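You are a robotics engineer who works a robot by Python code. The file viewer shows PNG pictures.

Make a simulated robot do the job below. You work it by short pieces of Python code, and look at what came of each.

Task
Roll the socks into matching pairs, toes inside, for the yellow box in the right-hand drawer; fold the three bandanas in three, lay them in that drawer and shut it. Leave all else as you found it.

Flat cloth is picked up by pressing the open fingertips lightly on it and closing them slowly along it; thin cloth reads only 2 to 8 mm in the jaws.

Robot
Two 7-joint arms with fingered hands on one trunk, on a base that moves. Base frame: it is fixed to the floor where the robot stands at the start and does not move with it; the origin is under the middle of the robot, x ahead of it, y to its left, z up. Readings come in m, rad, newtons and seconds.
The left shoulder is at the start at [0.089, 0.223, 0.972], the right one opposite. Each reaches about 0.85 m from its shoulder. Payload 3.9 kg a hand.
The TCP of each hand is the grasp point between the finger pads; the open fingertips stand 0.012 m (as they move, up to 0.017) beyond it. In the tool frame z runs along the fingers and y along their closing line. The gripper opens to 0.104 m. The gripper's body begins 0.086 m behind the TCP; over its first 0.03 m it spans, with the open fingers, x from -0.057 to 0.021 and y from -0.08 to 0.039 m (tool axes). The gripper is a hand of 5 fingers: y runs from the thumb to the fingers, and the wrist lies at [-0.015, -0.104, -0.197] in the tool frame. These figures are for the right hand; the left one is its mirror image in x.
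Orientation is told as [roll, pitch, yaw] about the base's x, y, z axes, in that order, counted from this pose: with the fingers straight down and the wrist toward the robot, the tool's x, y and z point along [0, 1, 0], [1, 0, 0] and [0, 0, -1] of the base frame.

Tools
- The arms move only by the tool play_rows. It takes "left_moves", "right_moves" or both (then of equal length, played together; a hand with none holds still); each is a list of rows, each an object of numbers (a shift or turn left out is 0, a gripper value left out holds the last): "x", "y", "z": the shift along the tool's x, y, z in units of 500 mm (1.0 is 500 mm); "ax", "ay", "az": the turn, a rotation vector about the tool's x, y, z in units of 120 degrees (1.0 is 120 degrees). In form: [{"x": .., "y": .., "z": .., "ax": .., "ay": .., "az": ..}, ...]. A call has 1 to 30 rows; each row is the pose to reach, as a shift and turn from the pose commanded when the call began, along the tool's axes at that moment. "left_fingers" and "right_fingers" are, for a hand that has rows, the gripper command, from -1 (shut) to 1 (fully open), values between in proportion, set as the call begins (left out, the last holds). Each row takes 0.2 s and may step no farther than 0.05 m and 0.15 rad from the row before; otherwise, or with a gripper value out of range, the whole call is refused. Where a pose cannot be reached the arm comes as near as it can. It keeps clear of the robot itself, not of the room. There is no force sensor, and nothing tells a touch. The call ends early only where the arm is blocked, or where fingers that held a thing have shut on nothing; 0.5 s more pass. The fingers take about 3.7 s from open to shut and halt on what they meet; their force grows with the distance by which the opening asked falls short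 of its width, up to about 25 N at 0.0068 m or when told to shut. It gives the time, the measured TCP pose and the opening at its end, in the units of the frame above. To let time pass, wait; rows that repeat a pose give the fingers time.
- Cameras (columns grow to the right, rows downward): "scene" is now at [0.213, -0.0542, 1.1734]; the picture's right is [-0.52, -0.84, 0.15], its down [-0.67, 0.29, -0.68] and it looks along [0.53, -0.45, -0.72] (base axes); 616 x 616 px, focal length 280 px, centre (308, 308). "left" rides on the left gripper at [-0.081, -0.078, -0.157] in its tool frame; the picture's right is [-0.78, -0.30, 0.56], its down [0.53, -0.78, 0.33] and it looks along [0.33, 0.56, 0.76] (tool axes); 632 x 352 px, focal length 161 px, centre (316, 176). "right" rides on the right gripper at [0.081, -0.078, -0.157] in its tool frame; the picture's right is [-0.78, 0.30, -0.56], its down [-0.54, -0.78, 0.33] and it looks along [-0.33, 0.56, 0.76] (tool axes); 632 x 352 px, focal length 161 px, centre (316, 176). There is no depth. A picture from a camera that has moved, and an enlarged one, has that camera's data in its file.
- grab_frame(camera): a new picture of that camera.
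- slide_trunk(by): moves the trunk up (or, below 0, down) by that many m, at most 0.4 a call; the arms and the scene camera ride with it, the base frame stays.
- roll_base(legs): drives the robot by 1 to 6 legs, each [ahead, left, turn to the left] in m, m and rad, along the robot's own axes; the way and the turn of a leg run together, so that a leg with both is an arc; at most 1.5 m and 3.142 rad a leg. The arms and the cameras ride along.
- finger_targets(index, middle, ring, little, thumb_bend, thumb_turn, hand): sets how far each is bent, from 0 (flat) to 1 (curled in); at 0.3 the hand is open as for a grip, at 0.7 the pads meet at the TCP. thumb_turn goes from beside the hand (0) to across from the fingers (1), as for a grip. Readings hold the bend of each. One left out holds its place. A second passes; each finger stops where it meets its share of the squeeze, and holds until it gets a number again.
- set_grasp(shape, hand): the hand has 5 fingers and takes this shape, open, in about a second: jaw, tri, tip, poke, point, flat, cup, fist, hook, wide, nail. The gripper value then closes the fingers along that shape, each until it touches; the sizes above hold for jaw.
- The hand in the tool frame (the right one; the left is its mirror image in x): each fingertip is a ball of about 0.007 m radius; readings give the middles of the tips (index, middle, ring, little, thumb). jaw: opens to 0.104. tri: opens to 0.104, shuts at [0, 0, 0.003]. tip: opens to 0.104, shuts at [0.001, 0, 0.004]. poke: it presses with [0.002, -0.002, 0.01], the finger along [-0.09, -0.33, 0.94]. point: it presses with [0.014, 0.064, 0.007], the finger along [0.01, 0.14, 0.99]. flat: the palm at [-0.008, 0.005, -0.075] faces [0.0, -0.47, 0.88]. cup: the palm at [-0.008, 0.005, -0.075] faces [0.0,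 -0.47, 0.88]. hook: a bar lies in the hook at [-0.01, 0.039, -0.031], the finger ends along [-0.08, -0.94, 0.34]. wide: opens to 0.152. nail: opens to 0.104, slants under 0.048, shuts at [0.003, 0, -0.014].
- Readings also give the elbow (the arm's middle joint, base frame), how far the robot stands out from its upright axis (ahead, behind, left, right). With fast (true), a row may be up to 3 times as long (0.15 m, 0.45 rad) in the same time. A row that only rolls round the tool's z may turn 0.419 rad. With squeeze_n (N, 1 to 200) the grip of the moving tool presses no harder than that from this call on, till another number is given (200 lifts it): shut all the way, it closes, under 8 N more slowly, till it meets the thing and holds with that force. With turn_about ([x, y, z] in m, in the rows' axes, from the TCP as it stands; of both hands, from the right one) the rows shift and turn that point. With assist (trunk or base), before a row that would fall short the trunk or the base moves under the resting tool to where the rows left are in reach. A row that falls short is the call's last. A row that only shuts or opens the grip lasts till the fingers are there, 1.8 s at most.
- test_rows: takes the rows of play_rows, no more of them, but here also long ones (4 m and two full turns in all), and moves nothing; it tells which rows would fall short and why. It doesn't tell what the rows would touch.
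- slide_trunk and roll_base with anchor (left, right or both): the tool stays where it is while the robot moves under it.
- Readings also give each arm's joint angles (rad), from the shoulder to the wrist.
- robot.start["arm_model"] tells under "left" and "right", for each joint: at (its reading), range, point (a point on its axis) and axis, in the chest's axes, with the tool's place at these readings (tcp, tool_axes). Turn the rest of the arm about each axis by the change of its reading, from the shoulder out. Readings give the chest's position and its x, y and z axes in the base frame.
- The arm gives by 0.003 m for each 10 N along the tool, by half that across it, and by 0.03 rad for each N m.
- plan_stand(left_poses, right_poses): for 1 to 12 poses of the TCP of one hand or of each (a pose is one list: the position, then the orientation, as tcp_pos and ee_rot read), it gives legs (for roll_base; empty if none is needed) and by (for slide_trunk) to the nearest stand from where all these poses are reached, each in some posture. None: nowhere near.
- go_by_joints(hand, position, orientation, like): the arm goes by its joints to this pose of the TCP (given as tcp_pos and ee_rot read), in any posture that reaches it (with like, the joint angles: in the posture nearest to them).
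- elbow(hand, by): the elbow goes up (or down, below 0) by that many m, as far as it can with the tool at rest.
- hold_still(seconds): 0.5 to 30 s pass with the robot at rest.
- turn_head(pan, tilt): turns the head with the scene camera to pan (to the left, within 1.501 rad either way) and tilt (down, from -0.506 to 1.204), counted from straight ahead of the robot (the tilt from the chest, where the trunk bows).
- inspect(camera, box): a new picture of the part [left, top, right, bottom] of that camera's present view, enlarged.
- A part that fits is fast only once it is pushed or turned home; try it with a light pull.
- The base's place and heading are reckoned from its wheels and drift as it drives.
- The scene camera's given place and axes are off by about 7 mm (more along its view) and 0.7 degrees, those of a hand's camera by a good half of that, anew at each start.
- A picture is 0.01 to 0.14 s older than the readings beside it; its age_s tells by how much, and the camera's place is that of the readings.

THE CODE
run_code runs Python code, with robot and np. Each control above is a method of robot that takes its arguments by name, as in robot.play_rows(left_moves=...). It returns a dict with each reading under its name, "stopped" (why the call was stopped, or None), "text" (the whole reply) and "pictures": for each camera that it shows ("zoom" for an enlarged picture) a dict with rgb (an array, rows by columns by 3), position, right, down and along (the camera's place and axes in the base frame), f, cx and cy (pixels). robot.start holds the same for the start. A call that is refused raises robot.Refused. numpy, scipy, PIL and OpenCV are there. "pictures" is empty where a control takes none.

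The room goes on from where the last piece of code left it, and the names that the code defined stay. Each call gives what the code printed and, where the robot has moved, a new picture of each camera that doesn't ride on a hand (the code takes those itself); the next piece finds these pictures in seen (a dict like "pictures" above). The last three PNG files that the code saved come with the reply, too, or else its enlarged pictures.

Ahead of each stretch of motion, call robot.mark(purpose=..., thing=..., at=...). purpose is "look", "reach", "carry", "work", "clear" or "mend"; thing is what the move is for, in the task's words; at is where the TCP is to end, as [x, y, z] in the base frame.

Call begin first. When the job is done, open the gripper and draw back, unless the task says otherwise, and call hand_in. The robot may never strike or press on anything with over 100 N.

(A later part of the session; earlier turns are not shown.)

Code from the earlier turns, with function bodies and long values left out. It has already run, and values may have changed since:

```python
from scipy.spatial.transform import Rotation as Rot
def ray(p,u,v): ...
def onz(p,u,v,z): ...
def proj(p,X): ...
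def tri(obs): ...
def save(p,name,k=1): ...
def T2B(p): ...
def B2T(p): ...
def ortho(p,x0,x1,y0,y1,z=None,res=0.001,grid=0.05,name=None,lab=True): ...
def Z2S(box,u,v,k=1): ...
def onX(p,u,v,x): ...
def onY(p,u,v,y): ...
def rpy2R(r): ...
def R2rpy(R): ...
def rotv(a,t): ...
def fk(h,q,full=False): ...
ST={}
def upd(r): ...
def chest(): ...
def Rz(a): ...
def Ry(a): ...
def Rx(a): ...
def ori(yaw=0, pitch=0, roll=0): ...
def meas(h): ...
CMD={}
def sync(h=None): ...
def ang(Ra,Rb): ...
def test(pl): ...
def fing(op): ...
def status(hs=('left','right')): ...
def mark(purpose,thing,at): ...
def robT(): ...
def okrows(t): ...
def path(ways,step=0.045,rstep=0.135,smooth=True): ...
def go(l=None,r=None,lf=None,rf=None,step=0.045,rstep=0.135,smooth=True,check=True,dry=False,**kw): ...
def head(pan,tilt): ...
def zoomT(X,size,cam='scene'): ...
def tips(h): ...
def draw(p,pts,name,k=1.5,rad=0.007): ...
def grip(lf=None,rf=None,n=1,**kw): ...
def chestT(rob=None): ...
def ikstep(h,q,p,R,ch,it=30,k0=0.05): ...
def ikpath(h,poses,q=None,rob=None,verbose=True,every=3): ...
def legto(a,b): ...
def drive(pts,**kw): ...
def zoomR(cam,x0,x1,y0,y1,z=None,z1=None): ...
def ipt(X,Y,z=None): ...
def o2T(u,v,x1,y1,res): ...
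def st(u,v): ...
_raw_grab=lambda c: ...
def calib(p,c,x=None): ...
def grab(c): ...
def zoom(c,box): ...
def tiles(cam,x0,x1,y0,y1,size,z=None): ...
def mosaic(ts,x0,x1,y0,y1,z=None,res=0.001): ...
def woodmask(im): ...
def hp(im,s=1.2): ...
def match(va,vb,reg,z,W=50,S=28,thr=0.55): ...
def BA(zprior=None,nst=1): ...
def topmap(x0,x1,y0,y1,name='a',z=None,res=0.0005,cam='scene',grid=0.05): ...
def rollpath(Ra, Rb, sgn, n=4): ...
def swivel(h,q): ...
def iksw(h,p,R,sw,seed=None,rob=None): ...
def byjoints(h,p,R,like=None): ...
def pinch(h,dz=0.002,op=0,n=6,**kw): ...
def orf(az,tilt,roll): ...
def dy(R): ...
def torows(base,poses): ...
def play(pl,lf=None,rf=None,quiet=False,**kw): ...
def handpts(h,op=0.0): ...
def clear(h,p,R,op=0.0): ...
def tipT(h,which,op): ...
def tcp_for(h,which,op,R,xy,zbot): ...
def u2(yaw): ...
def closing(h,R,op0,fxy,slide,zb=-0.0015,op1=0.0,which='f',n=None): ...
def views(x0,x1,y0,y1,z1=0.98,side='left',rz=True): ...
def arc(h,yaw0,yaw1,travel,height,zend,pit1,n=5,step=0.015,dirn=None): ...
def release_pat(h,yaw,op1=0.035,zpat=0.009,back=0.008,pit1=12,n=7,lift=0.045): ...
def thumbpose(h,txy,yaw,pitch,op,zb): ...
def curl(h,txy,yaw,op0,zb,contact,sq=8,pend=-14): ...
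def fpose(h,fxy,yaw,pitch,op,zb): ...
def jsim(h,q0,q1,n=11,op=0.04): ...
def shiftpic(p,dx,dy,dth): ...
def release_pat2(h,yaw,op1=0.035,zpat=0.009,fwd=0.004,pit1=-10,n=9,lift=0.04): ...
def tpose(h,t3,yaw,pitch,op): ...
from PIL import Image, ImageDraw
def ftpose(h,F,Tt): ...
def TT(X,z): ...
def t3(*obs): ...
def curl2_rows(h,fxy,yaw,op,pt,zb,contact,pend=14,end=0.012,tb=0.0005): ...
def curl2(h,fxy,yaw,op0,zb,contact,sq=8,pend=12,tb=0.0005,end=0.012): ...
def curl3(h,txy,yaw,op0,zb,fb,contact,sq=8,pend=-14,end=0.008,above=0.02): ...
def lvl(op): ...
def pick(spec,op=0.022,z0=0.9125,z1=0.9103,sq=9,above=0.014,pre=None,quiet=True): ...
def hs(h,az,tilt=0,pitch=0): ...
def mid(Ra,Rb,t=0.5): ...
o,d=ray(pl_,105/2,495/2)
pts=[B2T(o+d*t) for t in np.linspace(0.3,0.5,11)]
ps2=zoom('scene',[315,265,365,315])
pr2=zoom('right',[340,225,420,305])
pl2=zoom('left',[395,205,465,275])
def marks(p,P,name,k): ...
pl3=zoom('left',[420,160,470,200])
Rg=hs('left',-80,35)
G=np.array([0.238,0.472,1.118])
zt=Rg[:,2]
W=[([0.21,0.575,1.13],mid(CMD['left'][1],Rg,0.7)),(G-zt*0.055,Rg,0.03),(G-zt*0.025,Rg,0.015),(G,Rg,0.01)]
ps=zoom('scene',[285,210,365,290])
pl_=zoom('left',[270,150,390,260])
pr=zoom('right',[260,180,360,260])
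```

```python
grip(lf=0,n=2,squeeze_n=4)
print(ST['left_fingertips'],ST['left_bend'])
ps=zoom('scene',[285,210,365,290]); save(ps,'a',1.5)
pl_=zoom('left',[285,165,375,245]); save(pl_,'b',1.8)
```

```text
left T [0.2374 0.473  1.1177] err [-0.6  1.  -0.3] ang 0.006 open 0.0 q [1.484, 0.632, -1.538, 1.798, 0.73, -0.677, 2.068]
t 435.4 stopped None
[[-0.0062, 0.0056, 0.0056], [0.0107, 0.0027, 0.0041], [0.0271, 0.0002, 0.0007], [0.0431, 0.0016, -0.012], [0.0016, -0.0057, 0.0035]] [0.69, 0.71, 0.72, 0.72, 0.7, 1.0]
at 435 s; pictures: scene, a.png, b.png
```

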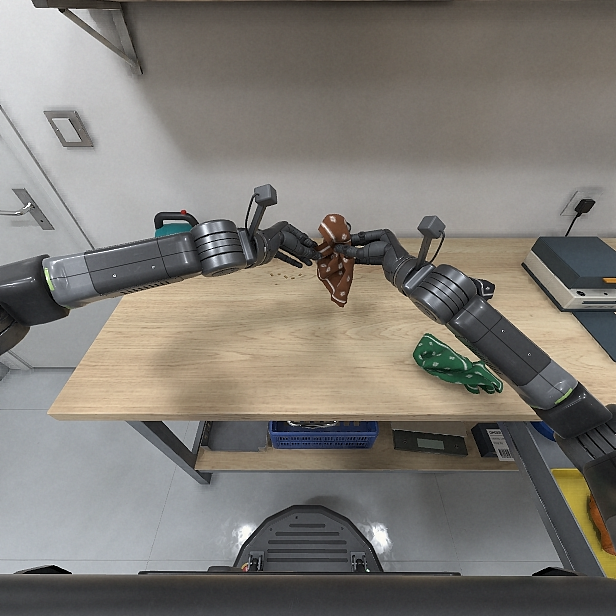

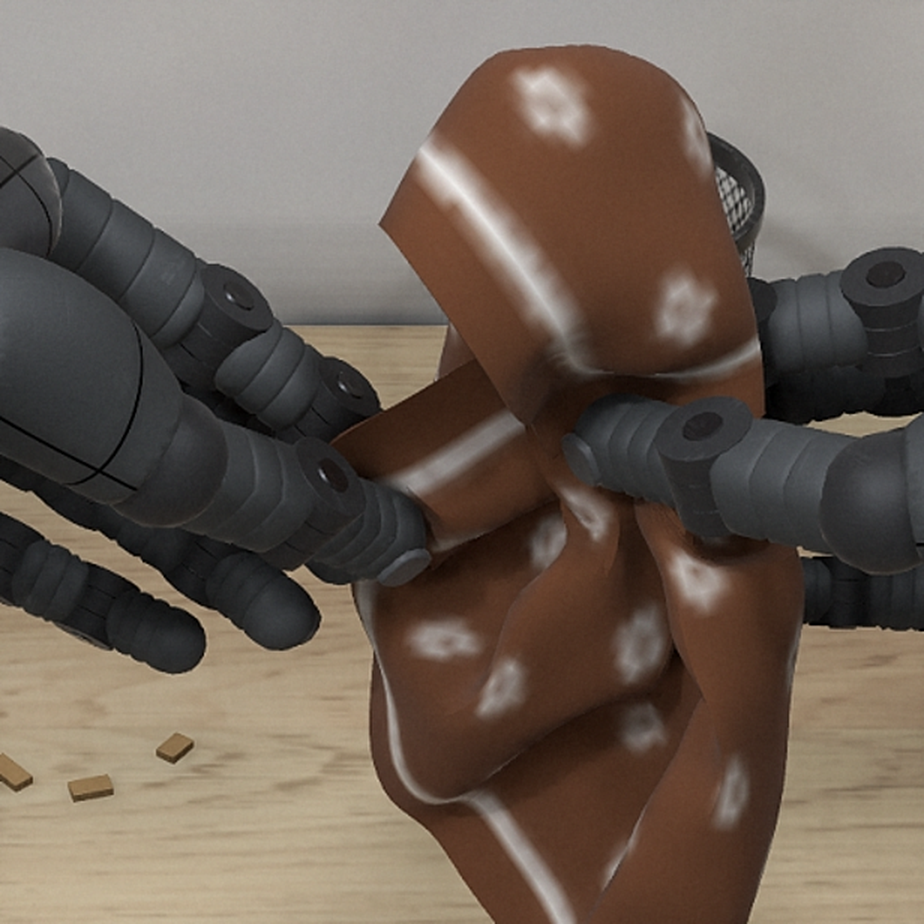

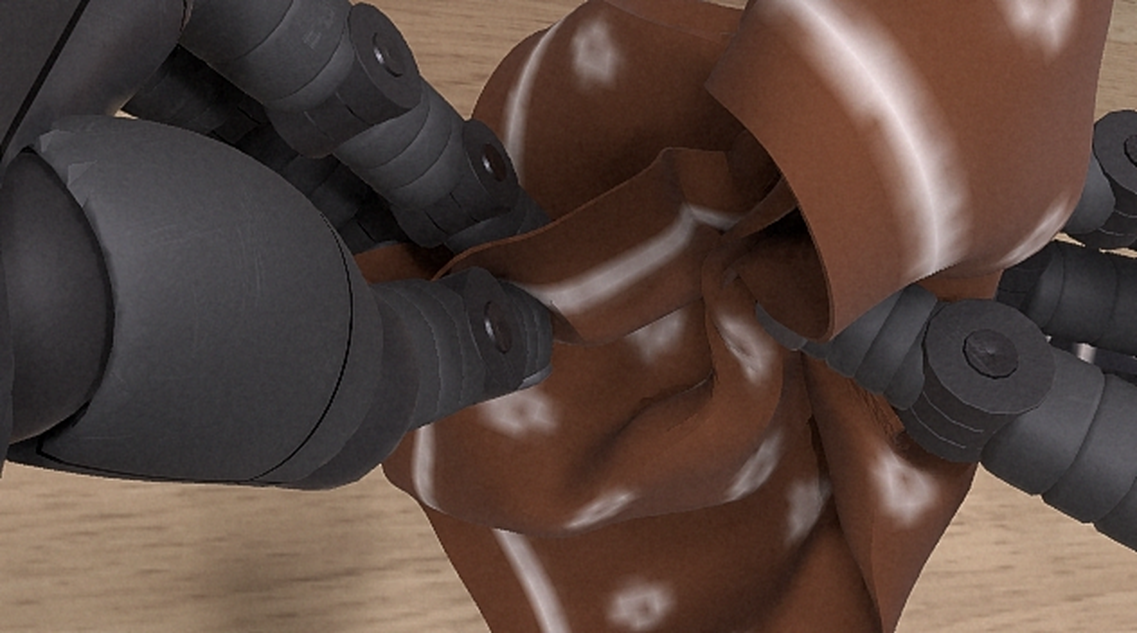

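```python
mark('work','brown bandana',[0.22,0.52,1.26])
pR,RR=CMD['right']; pL,RL=CMD['left']
play({'right':[(pR,RR)]*3+[(pR-RR[:,2]*0.005*i,RR) for i in(1,2,4)]},rf=0.05,quiet=True)
L=[(pL+[-0.005,0.015,0.04],RL,0.02),([0.22,0.52,1.26],hs('left',-75,30),0.03)]
Rr=[(pR-RR[:,2]*0.06+[0,0,-0.02],RR,0.03),([0.19,0.33,1.04],hs('right',62,15))]
if go(l=L,r=Rr,dry=True): go(l=L,r=Rr)
ps=zoomR('scene',0.12,0.32,0.4,0.64,z=0.9,z1=1.28); save(ps,'a',1.5)
pl_=zoom('left',[250,120,530,352]); save(pl_,'b',1.8)
pr=grab('right'); save(pr,'c',2)
```

```text
7 rows: ['every row is in reach']
left T [0.2189 0.5206 1.2603] err [-1.1  0.6  0.3] ang 0.005 open 0.0 q [1.754, 0.775, -1.466, 1.911, 1.021, -0.799, 2.061]
right T [0.1896 0.3311 1.04  ] err [-0.4  1.1  0. ] ang 0.003 open 0.0496 q [0.283, 0.878, -0.536, 2.056, 0.22, -0.475, 2.101]
t 440.4 stopped None
at 443 s; pictures: scene, a.png, b.png, c.png
```

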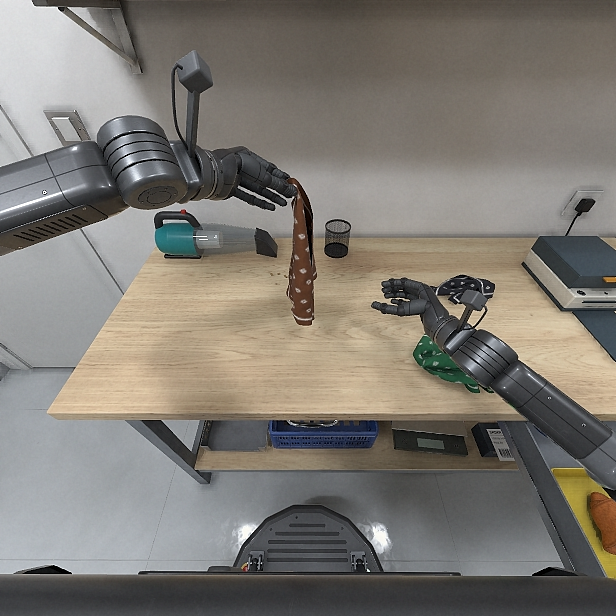

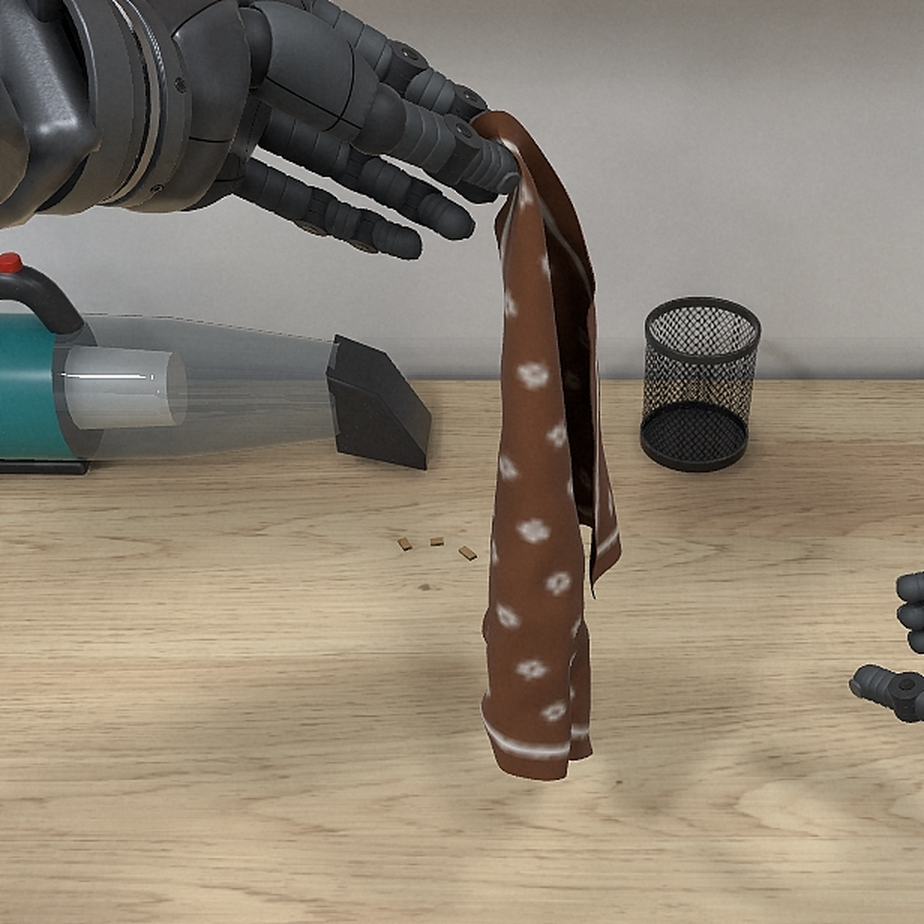

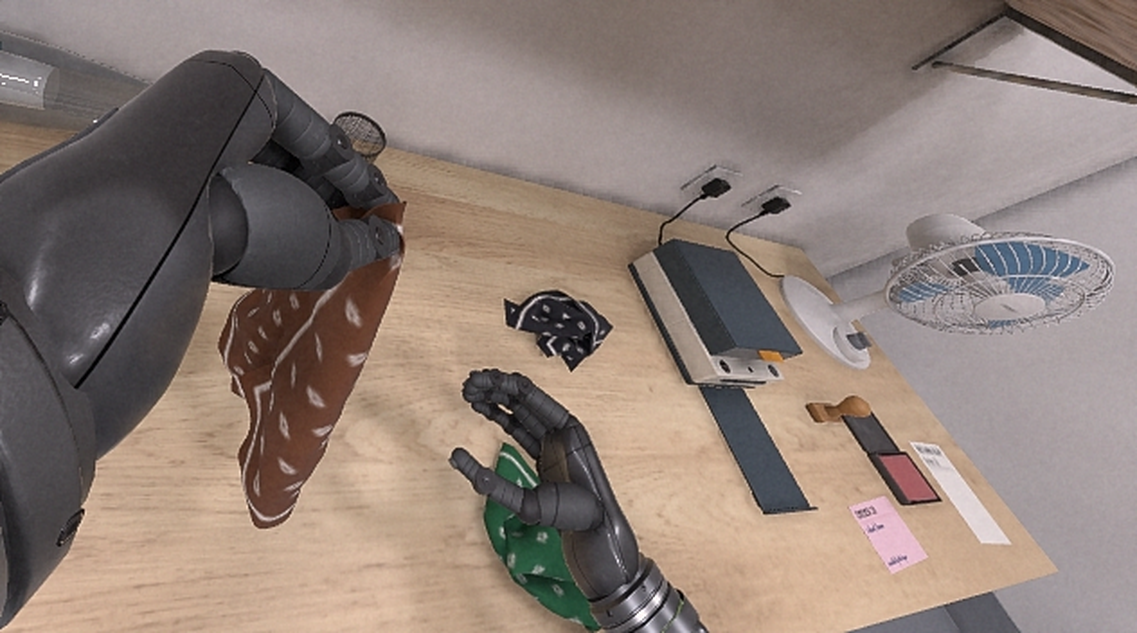

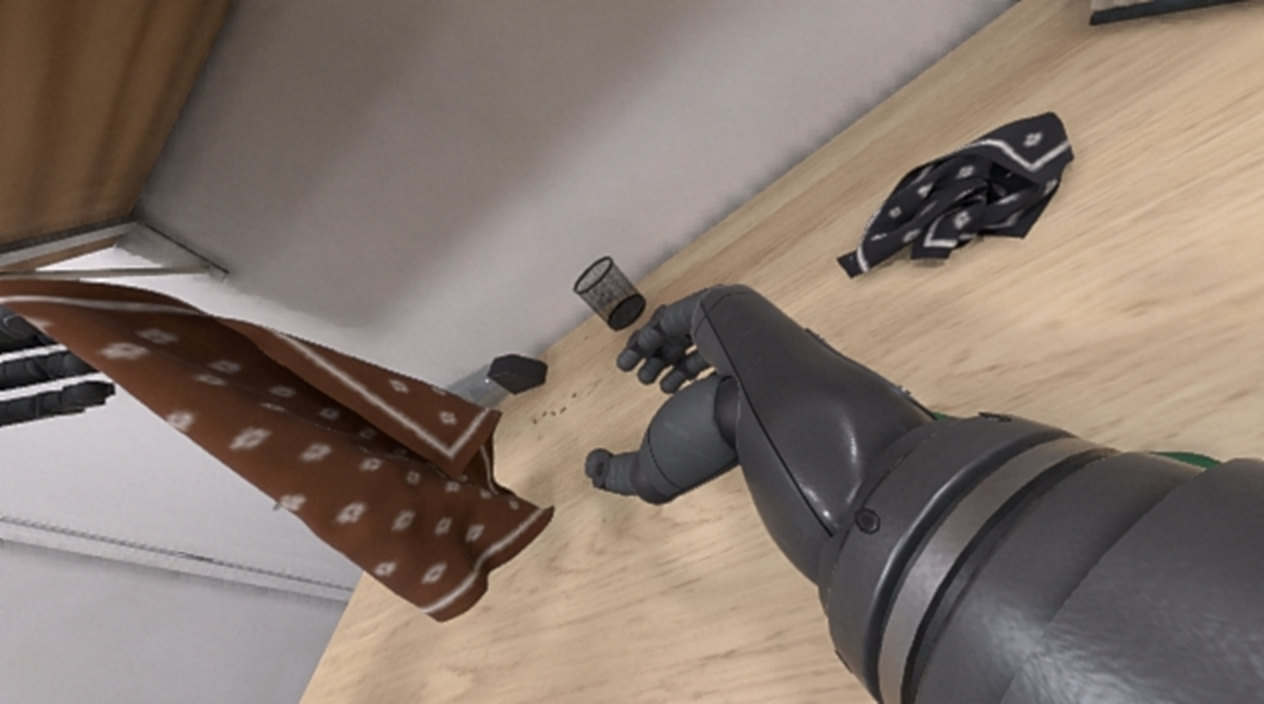

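```python
ps=zoom('scene',[280,240,340,330]); save(ps,'a',1.5)
pr=zoom('right',[140,150,290,315]); save(pr,'c',2)
```

```text
at 445 s; pictures: a.png, c.png
```

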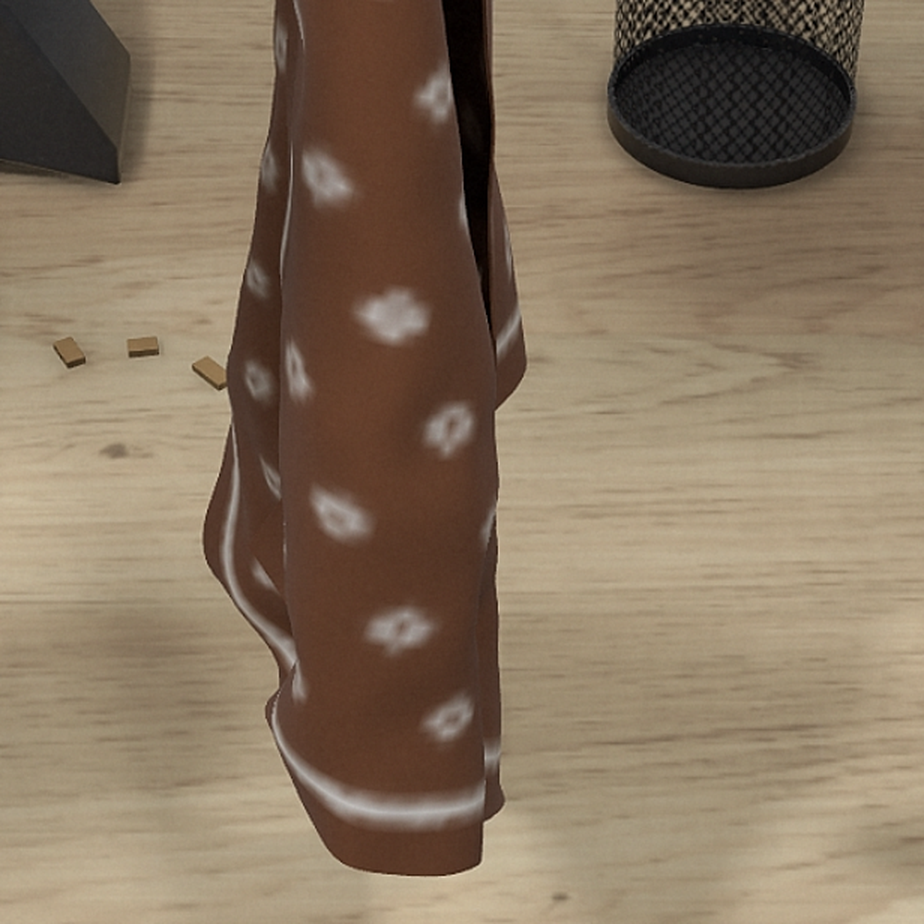

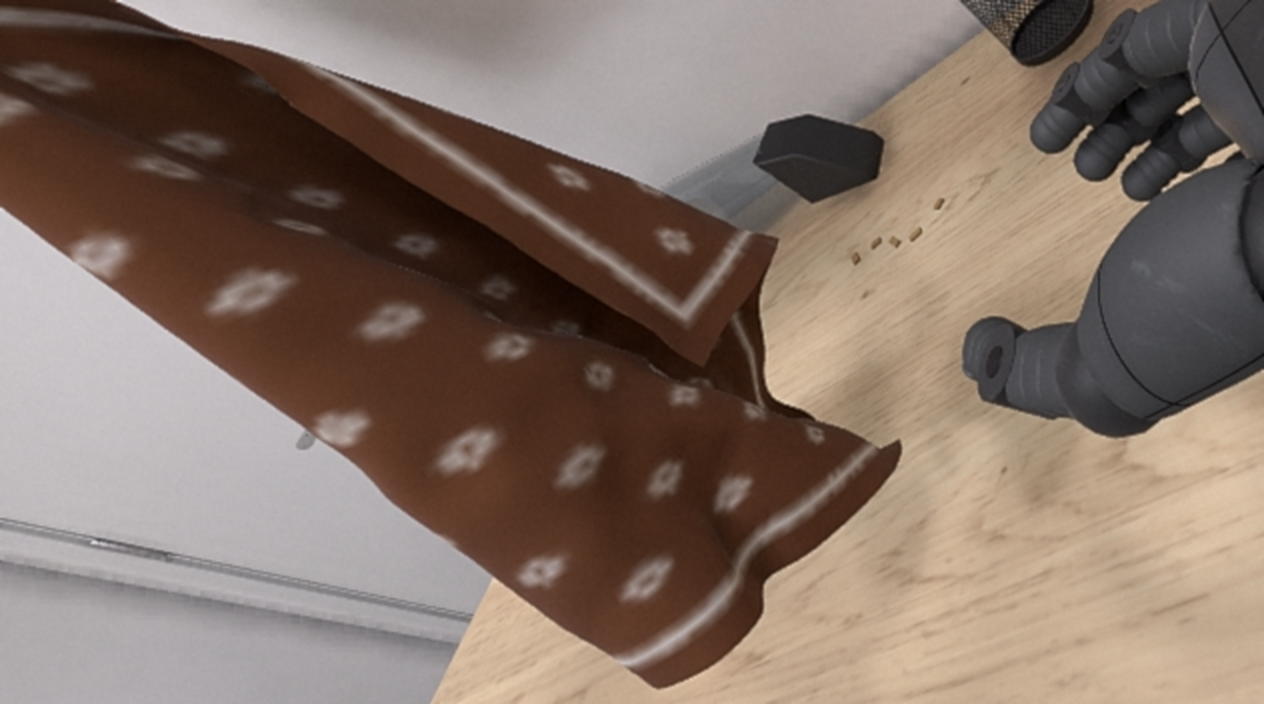

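```python
upd(robot.hold_still(seconds=3))
ps=zoom('scene',[280,240,340,330]); save(ps,'a',1.5)
pr=zoom('right',[140,150,290,315]); save(pr,'c',2)
ps_b=zoom('scene',[280,240,340,330]); print(np.abs(ps['rgb'].astype(int)-ps_b['rgb']).mean())
```

```text
1.6226659568786193
at 448 s; pictures: scene, a.png, c.png
```

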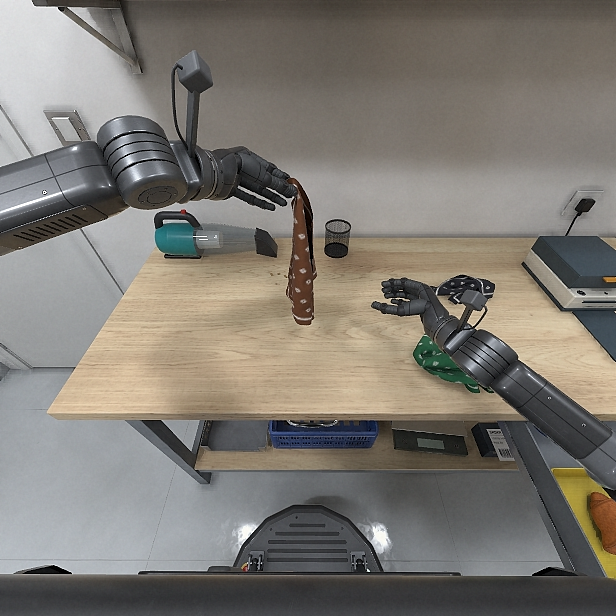

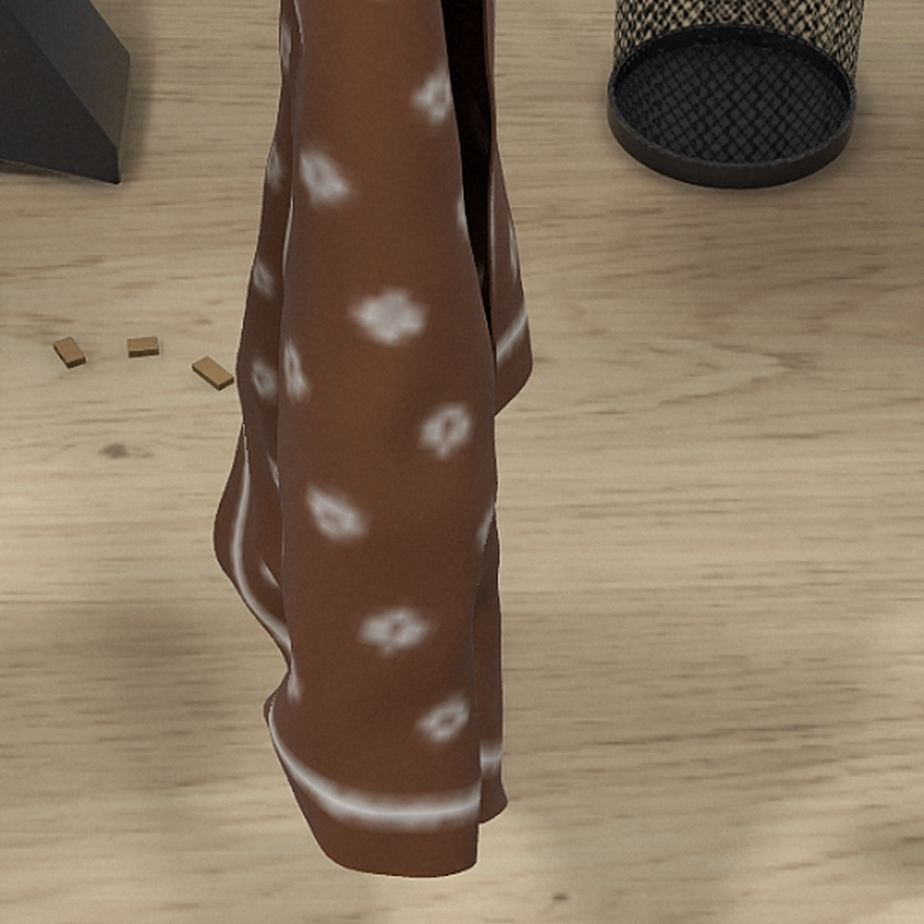

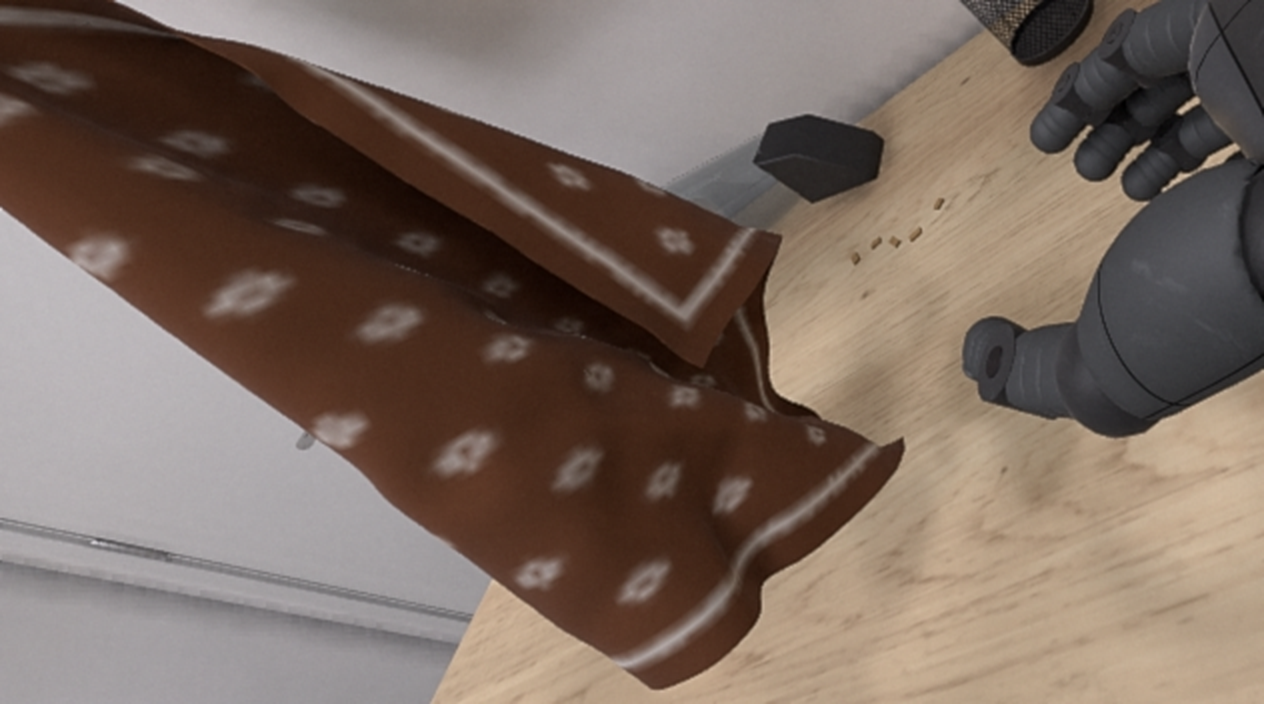

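```python
print('flap far end',t3((ps,531,372,1.5),(pr,779,237,2)))
print('white far',t3((ps,524,318,1.5),(pr,748,232,2)))
print('cone bottom',t3((ps,400,878,1.5),(pr,655,688,2)))
print('cone right low',t3((ps,506,808,1.5),(pr,902,440,2)))
print('dots',t3((ps,443,722,1.5),(pr,645,582,2)),t3((ps,445,430,1.5),(pr,462,452,2)),t3((ps,432,98,1.5),(pr,248,295,2)))
o,d=ray(pr,704/2,367/2)
for t in np.linspace(0.26,0.36,6): 
    X=o+d*t; print(B2T(X).round(3),(proj(ps,np.array([X]))*1.5).round(), np.linalg.norm(B2T(X)-CMD['left'][0]).round(3))
pl_=zoom('left',[255,215,350,325]); save(pl_,'b',2)
```

```text
flap far end (array([0.2683, 0.4672, 1.0354]), array([0.0057, 0.0057]))
white far (array([0.2662, 0.4696, 1.0497]), array([0.0032, 0.0032]))
cone bottom (array([0.1268, 0.4972, 1.0163]), array([0.0014, 0.0014]))
cone right low (array([0.2132, 0.474 , 0.9468]), array([0.006, 0.006]))
dots (array([0.1492, 0.4883, 1.0357]), array([0.0004, 0.0004])) (array([0.167 , 0.4879, 1.0982]), array([0.0002, 0.0002])) (array([0.1868, 0.4903, 1.1594]), array([0.0003, 0.0003]))
[0.193 0.45  1.059] [[631. 491.]] 0.214
[0.203 0.465 1.052] [[553. 483.]] 0.216
[0.214 0.481 1.045] [[479. 476.]] 0.219
[0.224 0.496 1.037] [[408. 470.]] 0.224
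[0.235 0.512 1.03 ] [[340. 463.]] 0.231
[0.245 0.527 1.023] [[275. 457.]] 0.239
at 448 s; pictures: b.png
```

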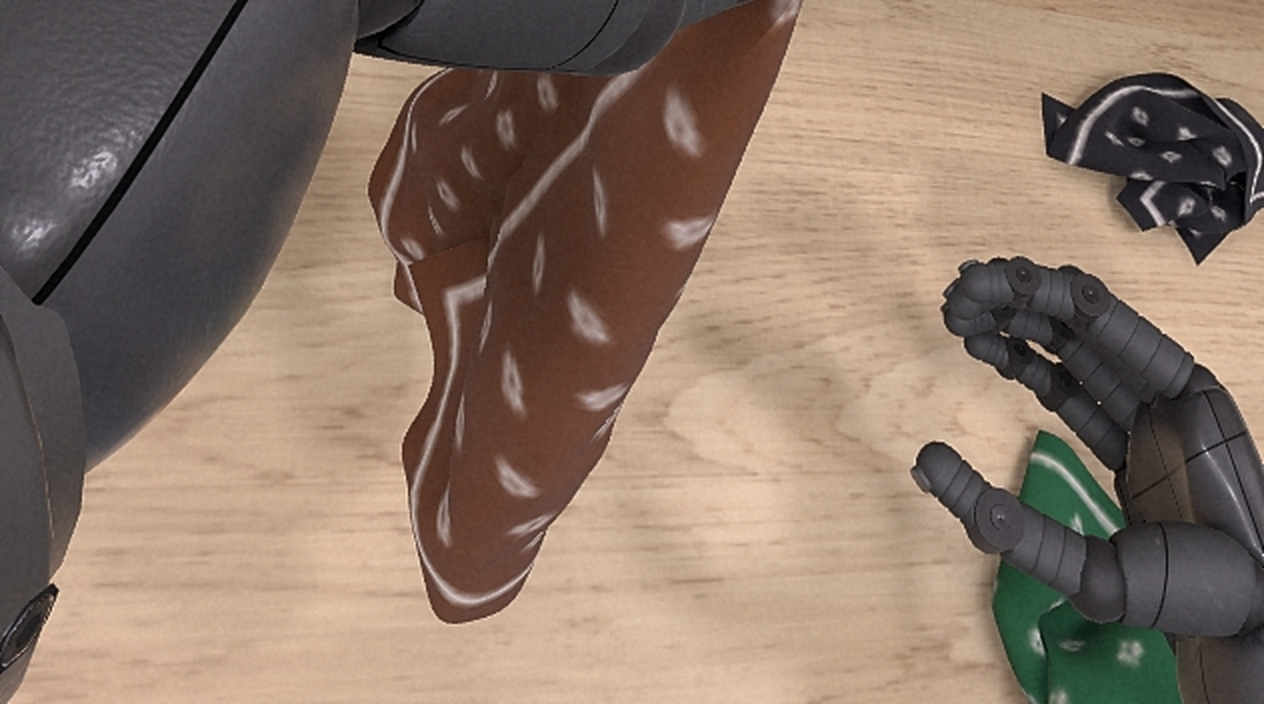

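```python
print(B2T(pr['position']))
def onplane(p,u,v,k,P0,n):
    o,d=ray(p,u/k,v/k); o2=B2T(o); d2=B2T(o+d)-o2; t=np.dot(np.array(P0)-o2,n)/np.dot(d2,n); return o2+t*d2
n=np.array([0.23,1,0])
for uv in[(704,367),(620,308),(550,262),(430,185),(290,100)]:
    X=onplane(pr,*uv,2,[0.215,0.482,1.04],n); print('edge',X.round(3),(proj(ps,T2B(np.array([X])))*1.5).round())
for uv in[(690,378),(560,335),(380,265),(250,200)]:
    X=onplane(pr,*uv,2,[0.19,0.487,1.04],np.array([0,1,0])); print('crest',X.round(3),(proj(ps,T2B(np.array([X])))*1.5).round())
```

```text
[0.0585 0.2489 1.1548]
edge [0.215 0.482 1.044] [[473. 476.]]
edge [0.22  0.481 1.08 ] [[480. 326.]]
edge [0.224 0.48  1.107] [[485. 212.]]
edge [0.229 0.479 1.147] [[492.  29.]]
edge [0.232 0.478 1.185] [[ 499. -162.]]
crest [0.212 0.487 1.045] [[450. 480.]]
crest [0.207 0.487 1.091] [[450. 325.]]
crest [0.205 0.487 1.142] [[450. 121.]]
crest [0.207 0.487 1.174] [[450. -33.]]
at 448 s; pictures: none, as the robot has not moved
```

```python
def thp(h,t3_,R,op): return np.array(t3_,float)-R@tipT(h,'t',op)
op=0.026; Ra=hs('right',52,15)
mark('reach','brown bandana',[0.238,0.482,1.11])
W=[(thp('right',[0.18,0.425,1.10],hs('right',56,15),op),hs('right',56,15)),(thp('right',[0.197,0.461,1.112],Ra,op),Ra,0.02),(thp('right',[0.223,0.494,1.108],Ra,op),Ra,0.012)]
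if go(r=W,dry=True): go(r=W,rf=op)
print(B2T(np.array(tips('right'))).round(4))
ps=zoom('scene',[275,225,355,330]); save(ps,'a',1.5)
pr=zoom('right',[230,130,400,330]); save(pr,'c',2)
```

```text
8 rows: ['every row is in reach']
right T [0.2377 0.48   1.109 ] err [0.2 1.  0.2] ang 0.003 open 0.0272 q [0.602, 0.321, -0.721, 1.993, -0.124, -1.066, 2.121]
t 450.4 stopped None
[[0.2574 0.4717 1.1142]
 [0.2543 0.469  1.0968]
 [0.2497 0.4618 1.0826]
 [0.2414 0.4484 1.0706]
 [0.2227 0.4951 1.1088]]
at 451 s; pictures: scene, a.png, c.png
```

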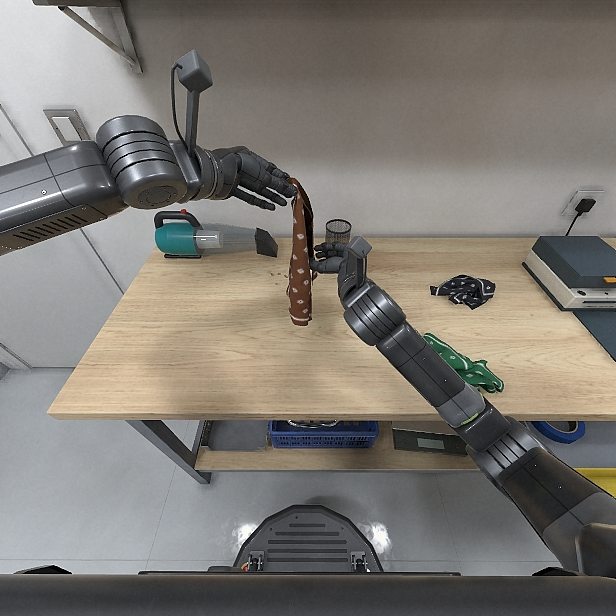

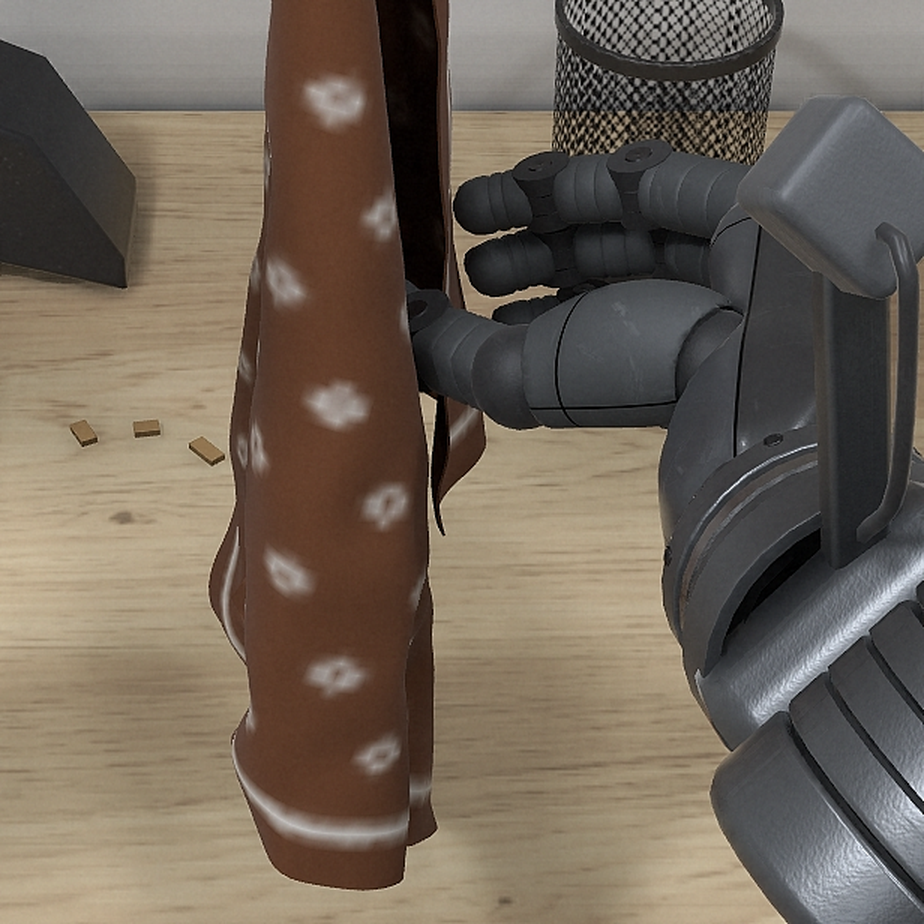

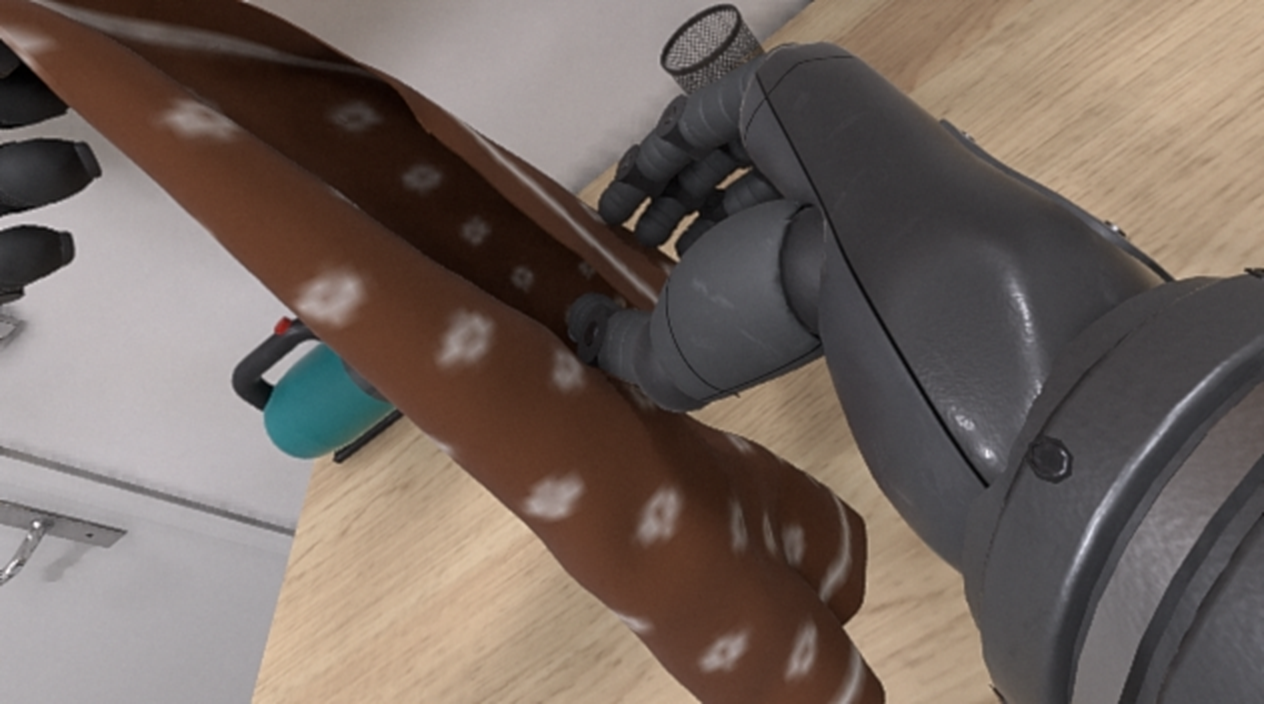

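```python
def curve_hit(pa,uva,ka,pb,poly,kb):
    """3D point: pixel uva in pa whose image in pb lies on the polyline"""
    o,d=ray(pa,uva[0]/ka,uva[1]/ka); ts=np.linspace(0.05,1.0,4000); X=o+d*ts[:,None]; uv=proj(pb,X)*kb
    poly=np.array(poly,float); dense=np.concatenate([np.linspace(poly[i],poly[i+1],60) for i in range(len(poly)-1)])
    D_=np.linalg.norm(uv[:,None]-dense[None],axis=2).min(1); i=D_.argmin(); return B2T(X[i]).round(4),round(D_[i],1)
edge=[(432,0),(440,150),(446,280),(440,420),(436,490),(443,533)]
for uv in[(410,105),(500,185),(560,238),(630,298)]: print(curve_hit(pr,uv,2,ps,edge,1.5))
o,d=ray(ps,443/1.5,533/1.5)
for z in(1.035,1.04,1.045,1.05): print(onplane(ps,443,533,1.5,[0,0,z],np.array([0,0,1.])).round(4))
```

```text
(array([0.2295, 0.4786, 1.1923]), np.float64(37.5))
(array([0.2328, 0.4816, 1.1588]), np.float64(0.3))
(array([0.2268, 0.4803, 1.1361]), np.float64(0.6))
(array([0.2226, 0.4796, 1.1046]), np.float64(0.2))
[0.2273 0.4789 1.035 ]
[0.2217 0.479  1.04  ]
[0.2161 0.4792 1.045 ]
[0.2105 0.4793 1.05  ]
at 451 s; pictures: none, as the robot has not moved
```

```python
mark('reach','brown bandana',[0.232,0.477,1.062])
Rb=hs('right',34,15)
W=[(thp('right',[0.2245,0.495,1.088],hs('right',43,15),op),hs('right',43,15),0.012),(thp('right',[0.2225,0.4945,1.062],Rb,op),Rb,0.012)]
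if go(r=W,dry=True): go(r=W,quiet=True)
pr0=zoom('right',[270,160,380,270]); save(pr0,'b',1.6)
grip(rf=0,n=2,squeeze_n=4)
print(ST['right_fingertips'])
ps=zoom('scene',[275,235,355,330]); save(ps,'a',1.5)
pr=zoom('right',[270,160,380,270]); save(pr,'c',1.6)
```

```text
4 rows: ['every row is in reach']
right T [0.2319 0.4764 1.0624] err [ 0.2  0.7 -0.4] ang 0.006 open 0.0 q [0.515, 0.178, -0.834, 1.916, -0.578, -1.283, 2.351]
t 454.7 stopped None
[[0.0072, 0.0034, 0.0042], [-0.0129, 0.0011, 0.0054], [-0.0276, 0.0, 0.0002], [-0.0432, 0.0013, -0.0114], [0.0003, -0.0078, 0.0055]]
at 456 s; pictures: scene, b.png, a.png, c.png
```

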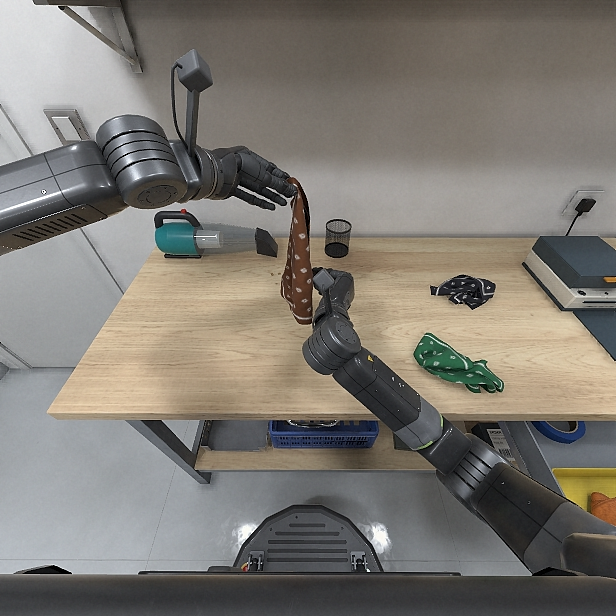

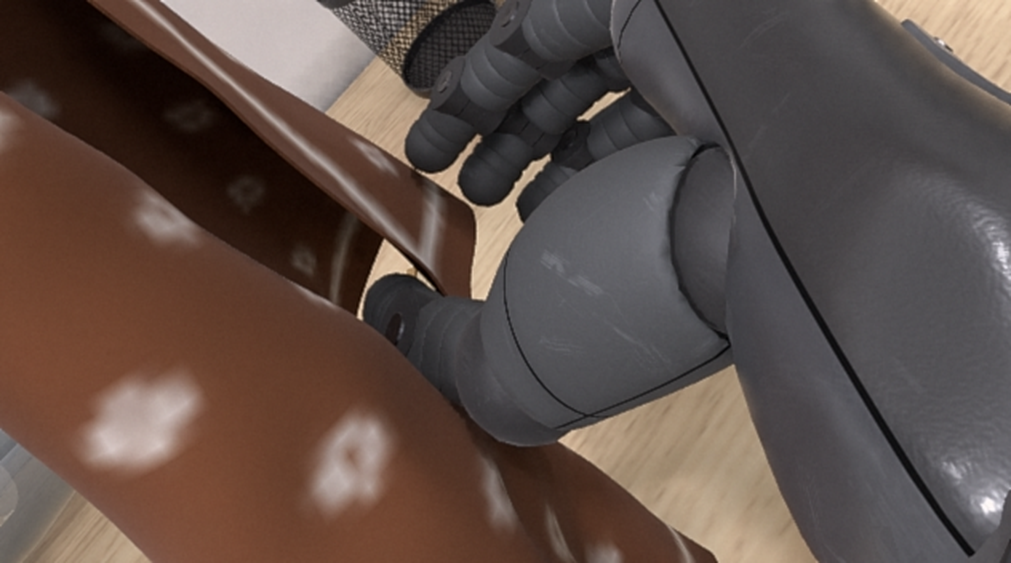

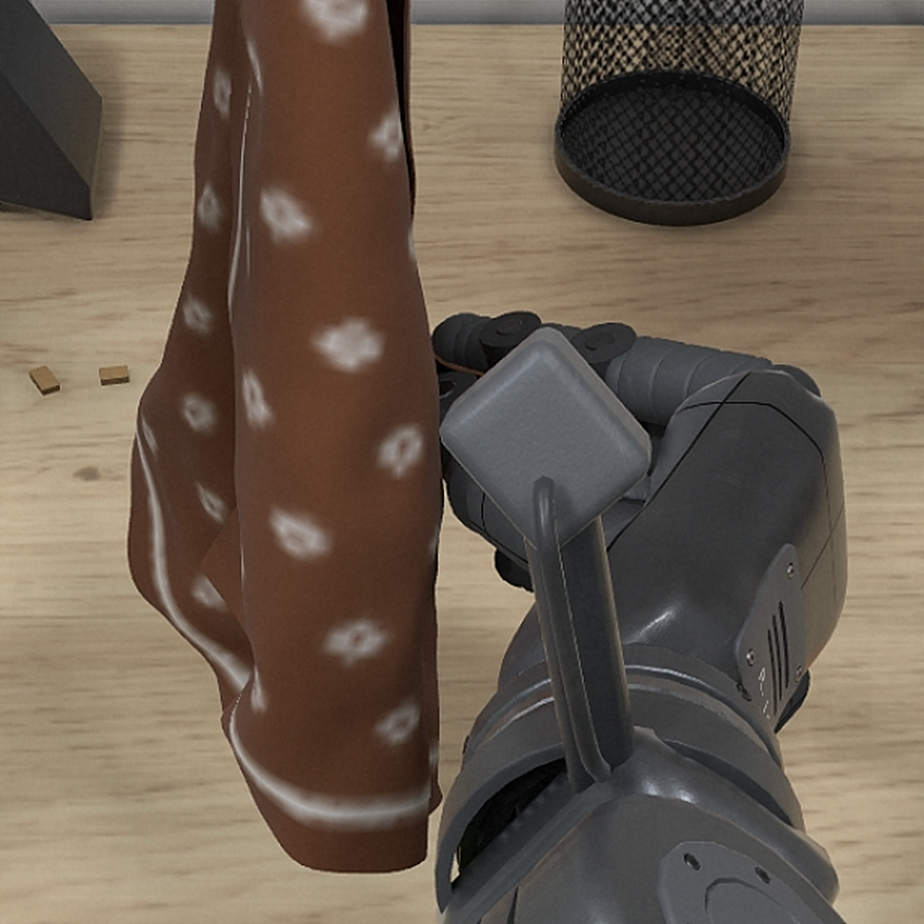

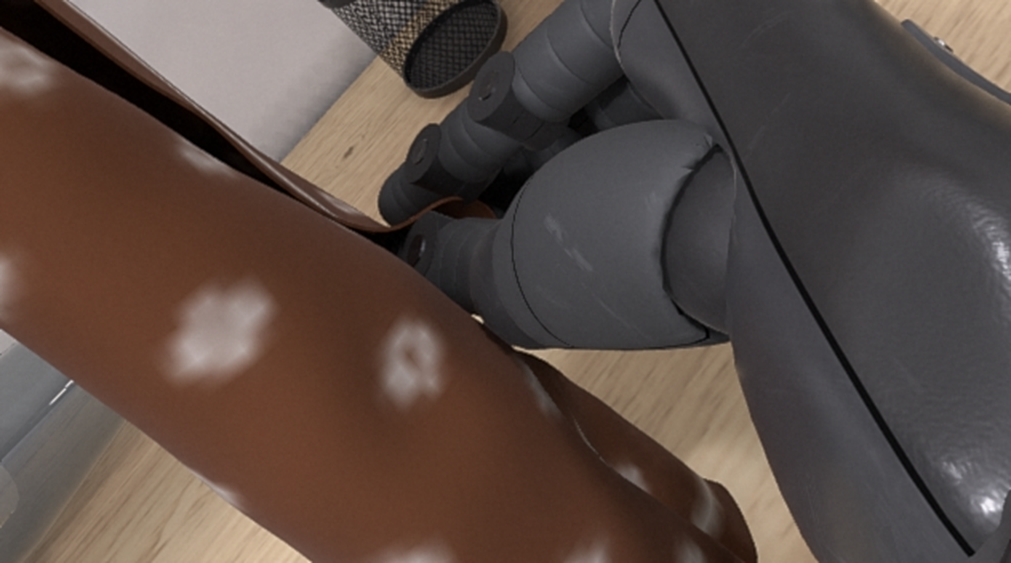

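```python
def spread(C1,Rl1,Rr1,d1=None,n=5,dry=False,step=0.03,**kw):
    pL,RL=CMD['left']; pR,RR=CMD['right']; v0=pL-pR; d0=np.linalg.norm(v0); d1=d1 or d0; C0=(pL+pR)/2
    rv=Rot.align_vectors([[0,1,0]],[v0/d0])[0].as_rotvec(); L=[];Rr=[]
    for i in range(1,n+1):
        t=i/n; v=Rot.from_rotvec(rv*t).apply(v0/d0)*(d0+(d1-d0)*t-0.012*np.sin(np.pi*t)); C=C0+(np.array(C1)-C0)*t
        L.append((C+v/2,mid(RL,Rl1,t),step)); Rr.append((C-v/2,mid(RR,Rr1,t),step))
    if go(l=L,r=Rr,dry=True) and not dry: go(l=L,r=Rr,**kw)
mark('work','brown bandana',[0.22,0.44,1.19])
spread([0.22,0.54,1.19],hs('left',-85,50),hs('right',85,60),d1=0.198)
ps=zoomR('scene',0.16,0.28,0.38,0.70,z=0.92,z1=1.22); save(ps,'a',1.5)
pl_=zoom('left',[250,120,530,352]); save(pl_,'b',1.6)
pr=zoom('right',[102,120,382,352]); save(pr,'c',1.6)
```

```text
9 rows: ['every row is in reach']
left T [0.2197 0.6394 1.1893] err [-0.3  0.4 -0.7] ang 0.005 open 0.0 q [1.777, 0.974, -1.559, 1.799, 1.494, -0.831, 1.232]
right T [0.2198 0.4421 1.1897] err [-0.2  1.1 -0.3] ang 0.004 open 0.0 q [1.241, 0.44, -0.726, 1.759, 0.913, -1.58, 1.208]
t 459.0 stopped None
at 460 s; pictures: scene, a.png, b.png, c.png
```

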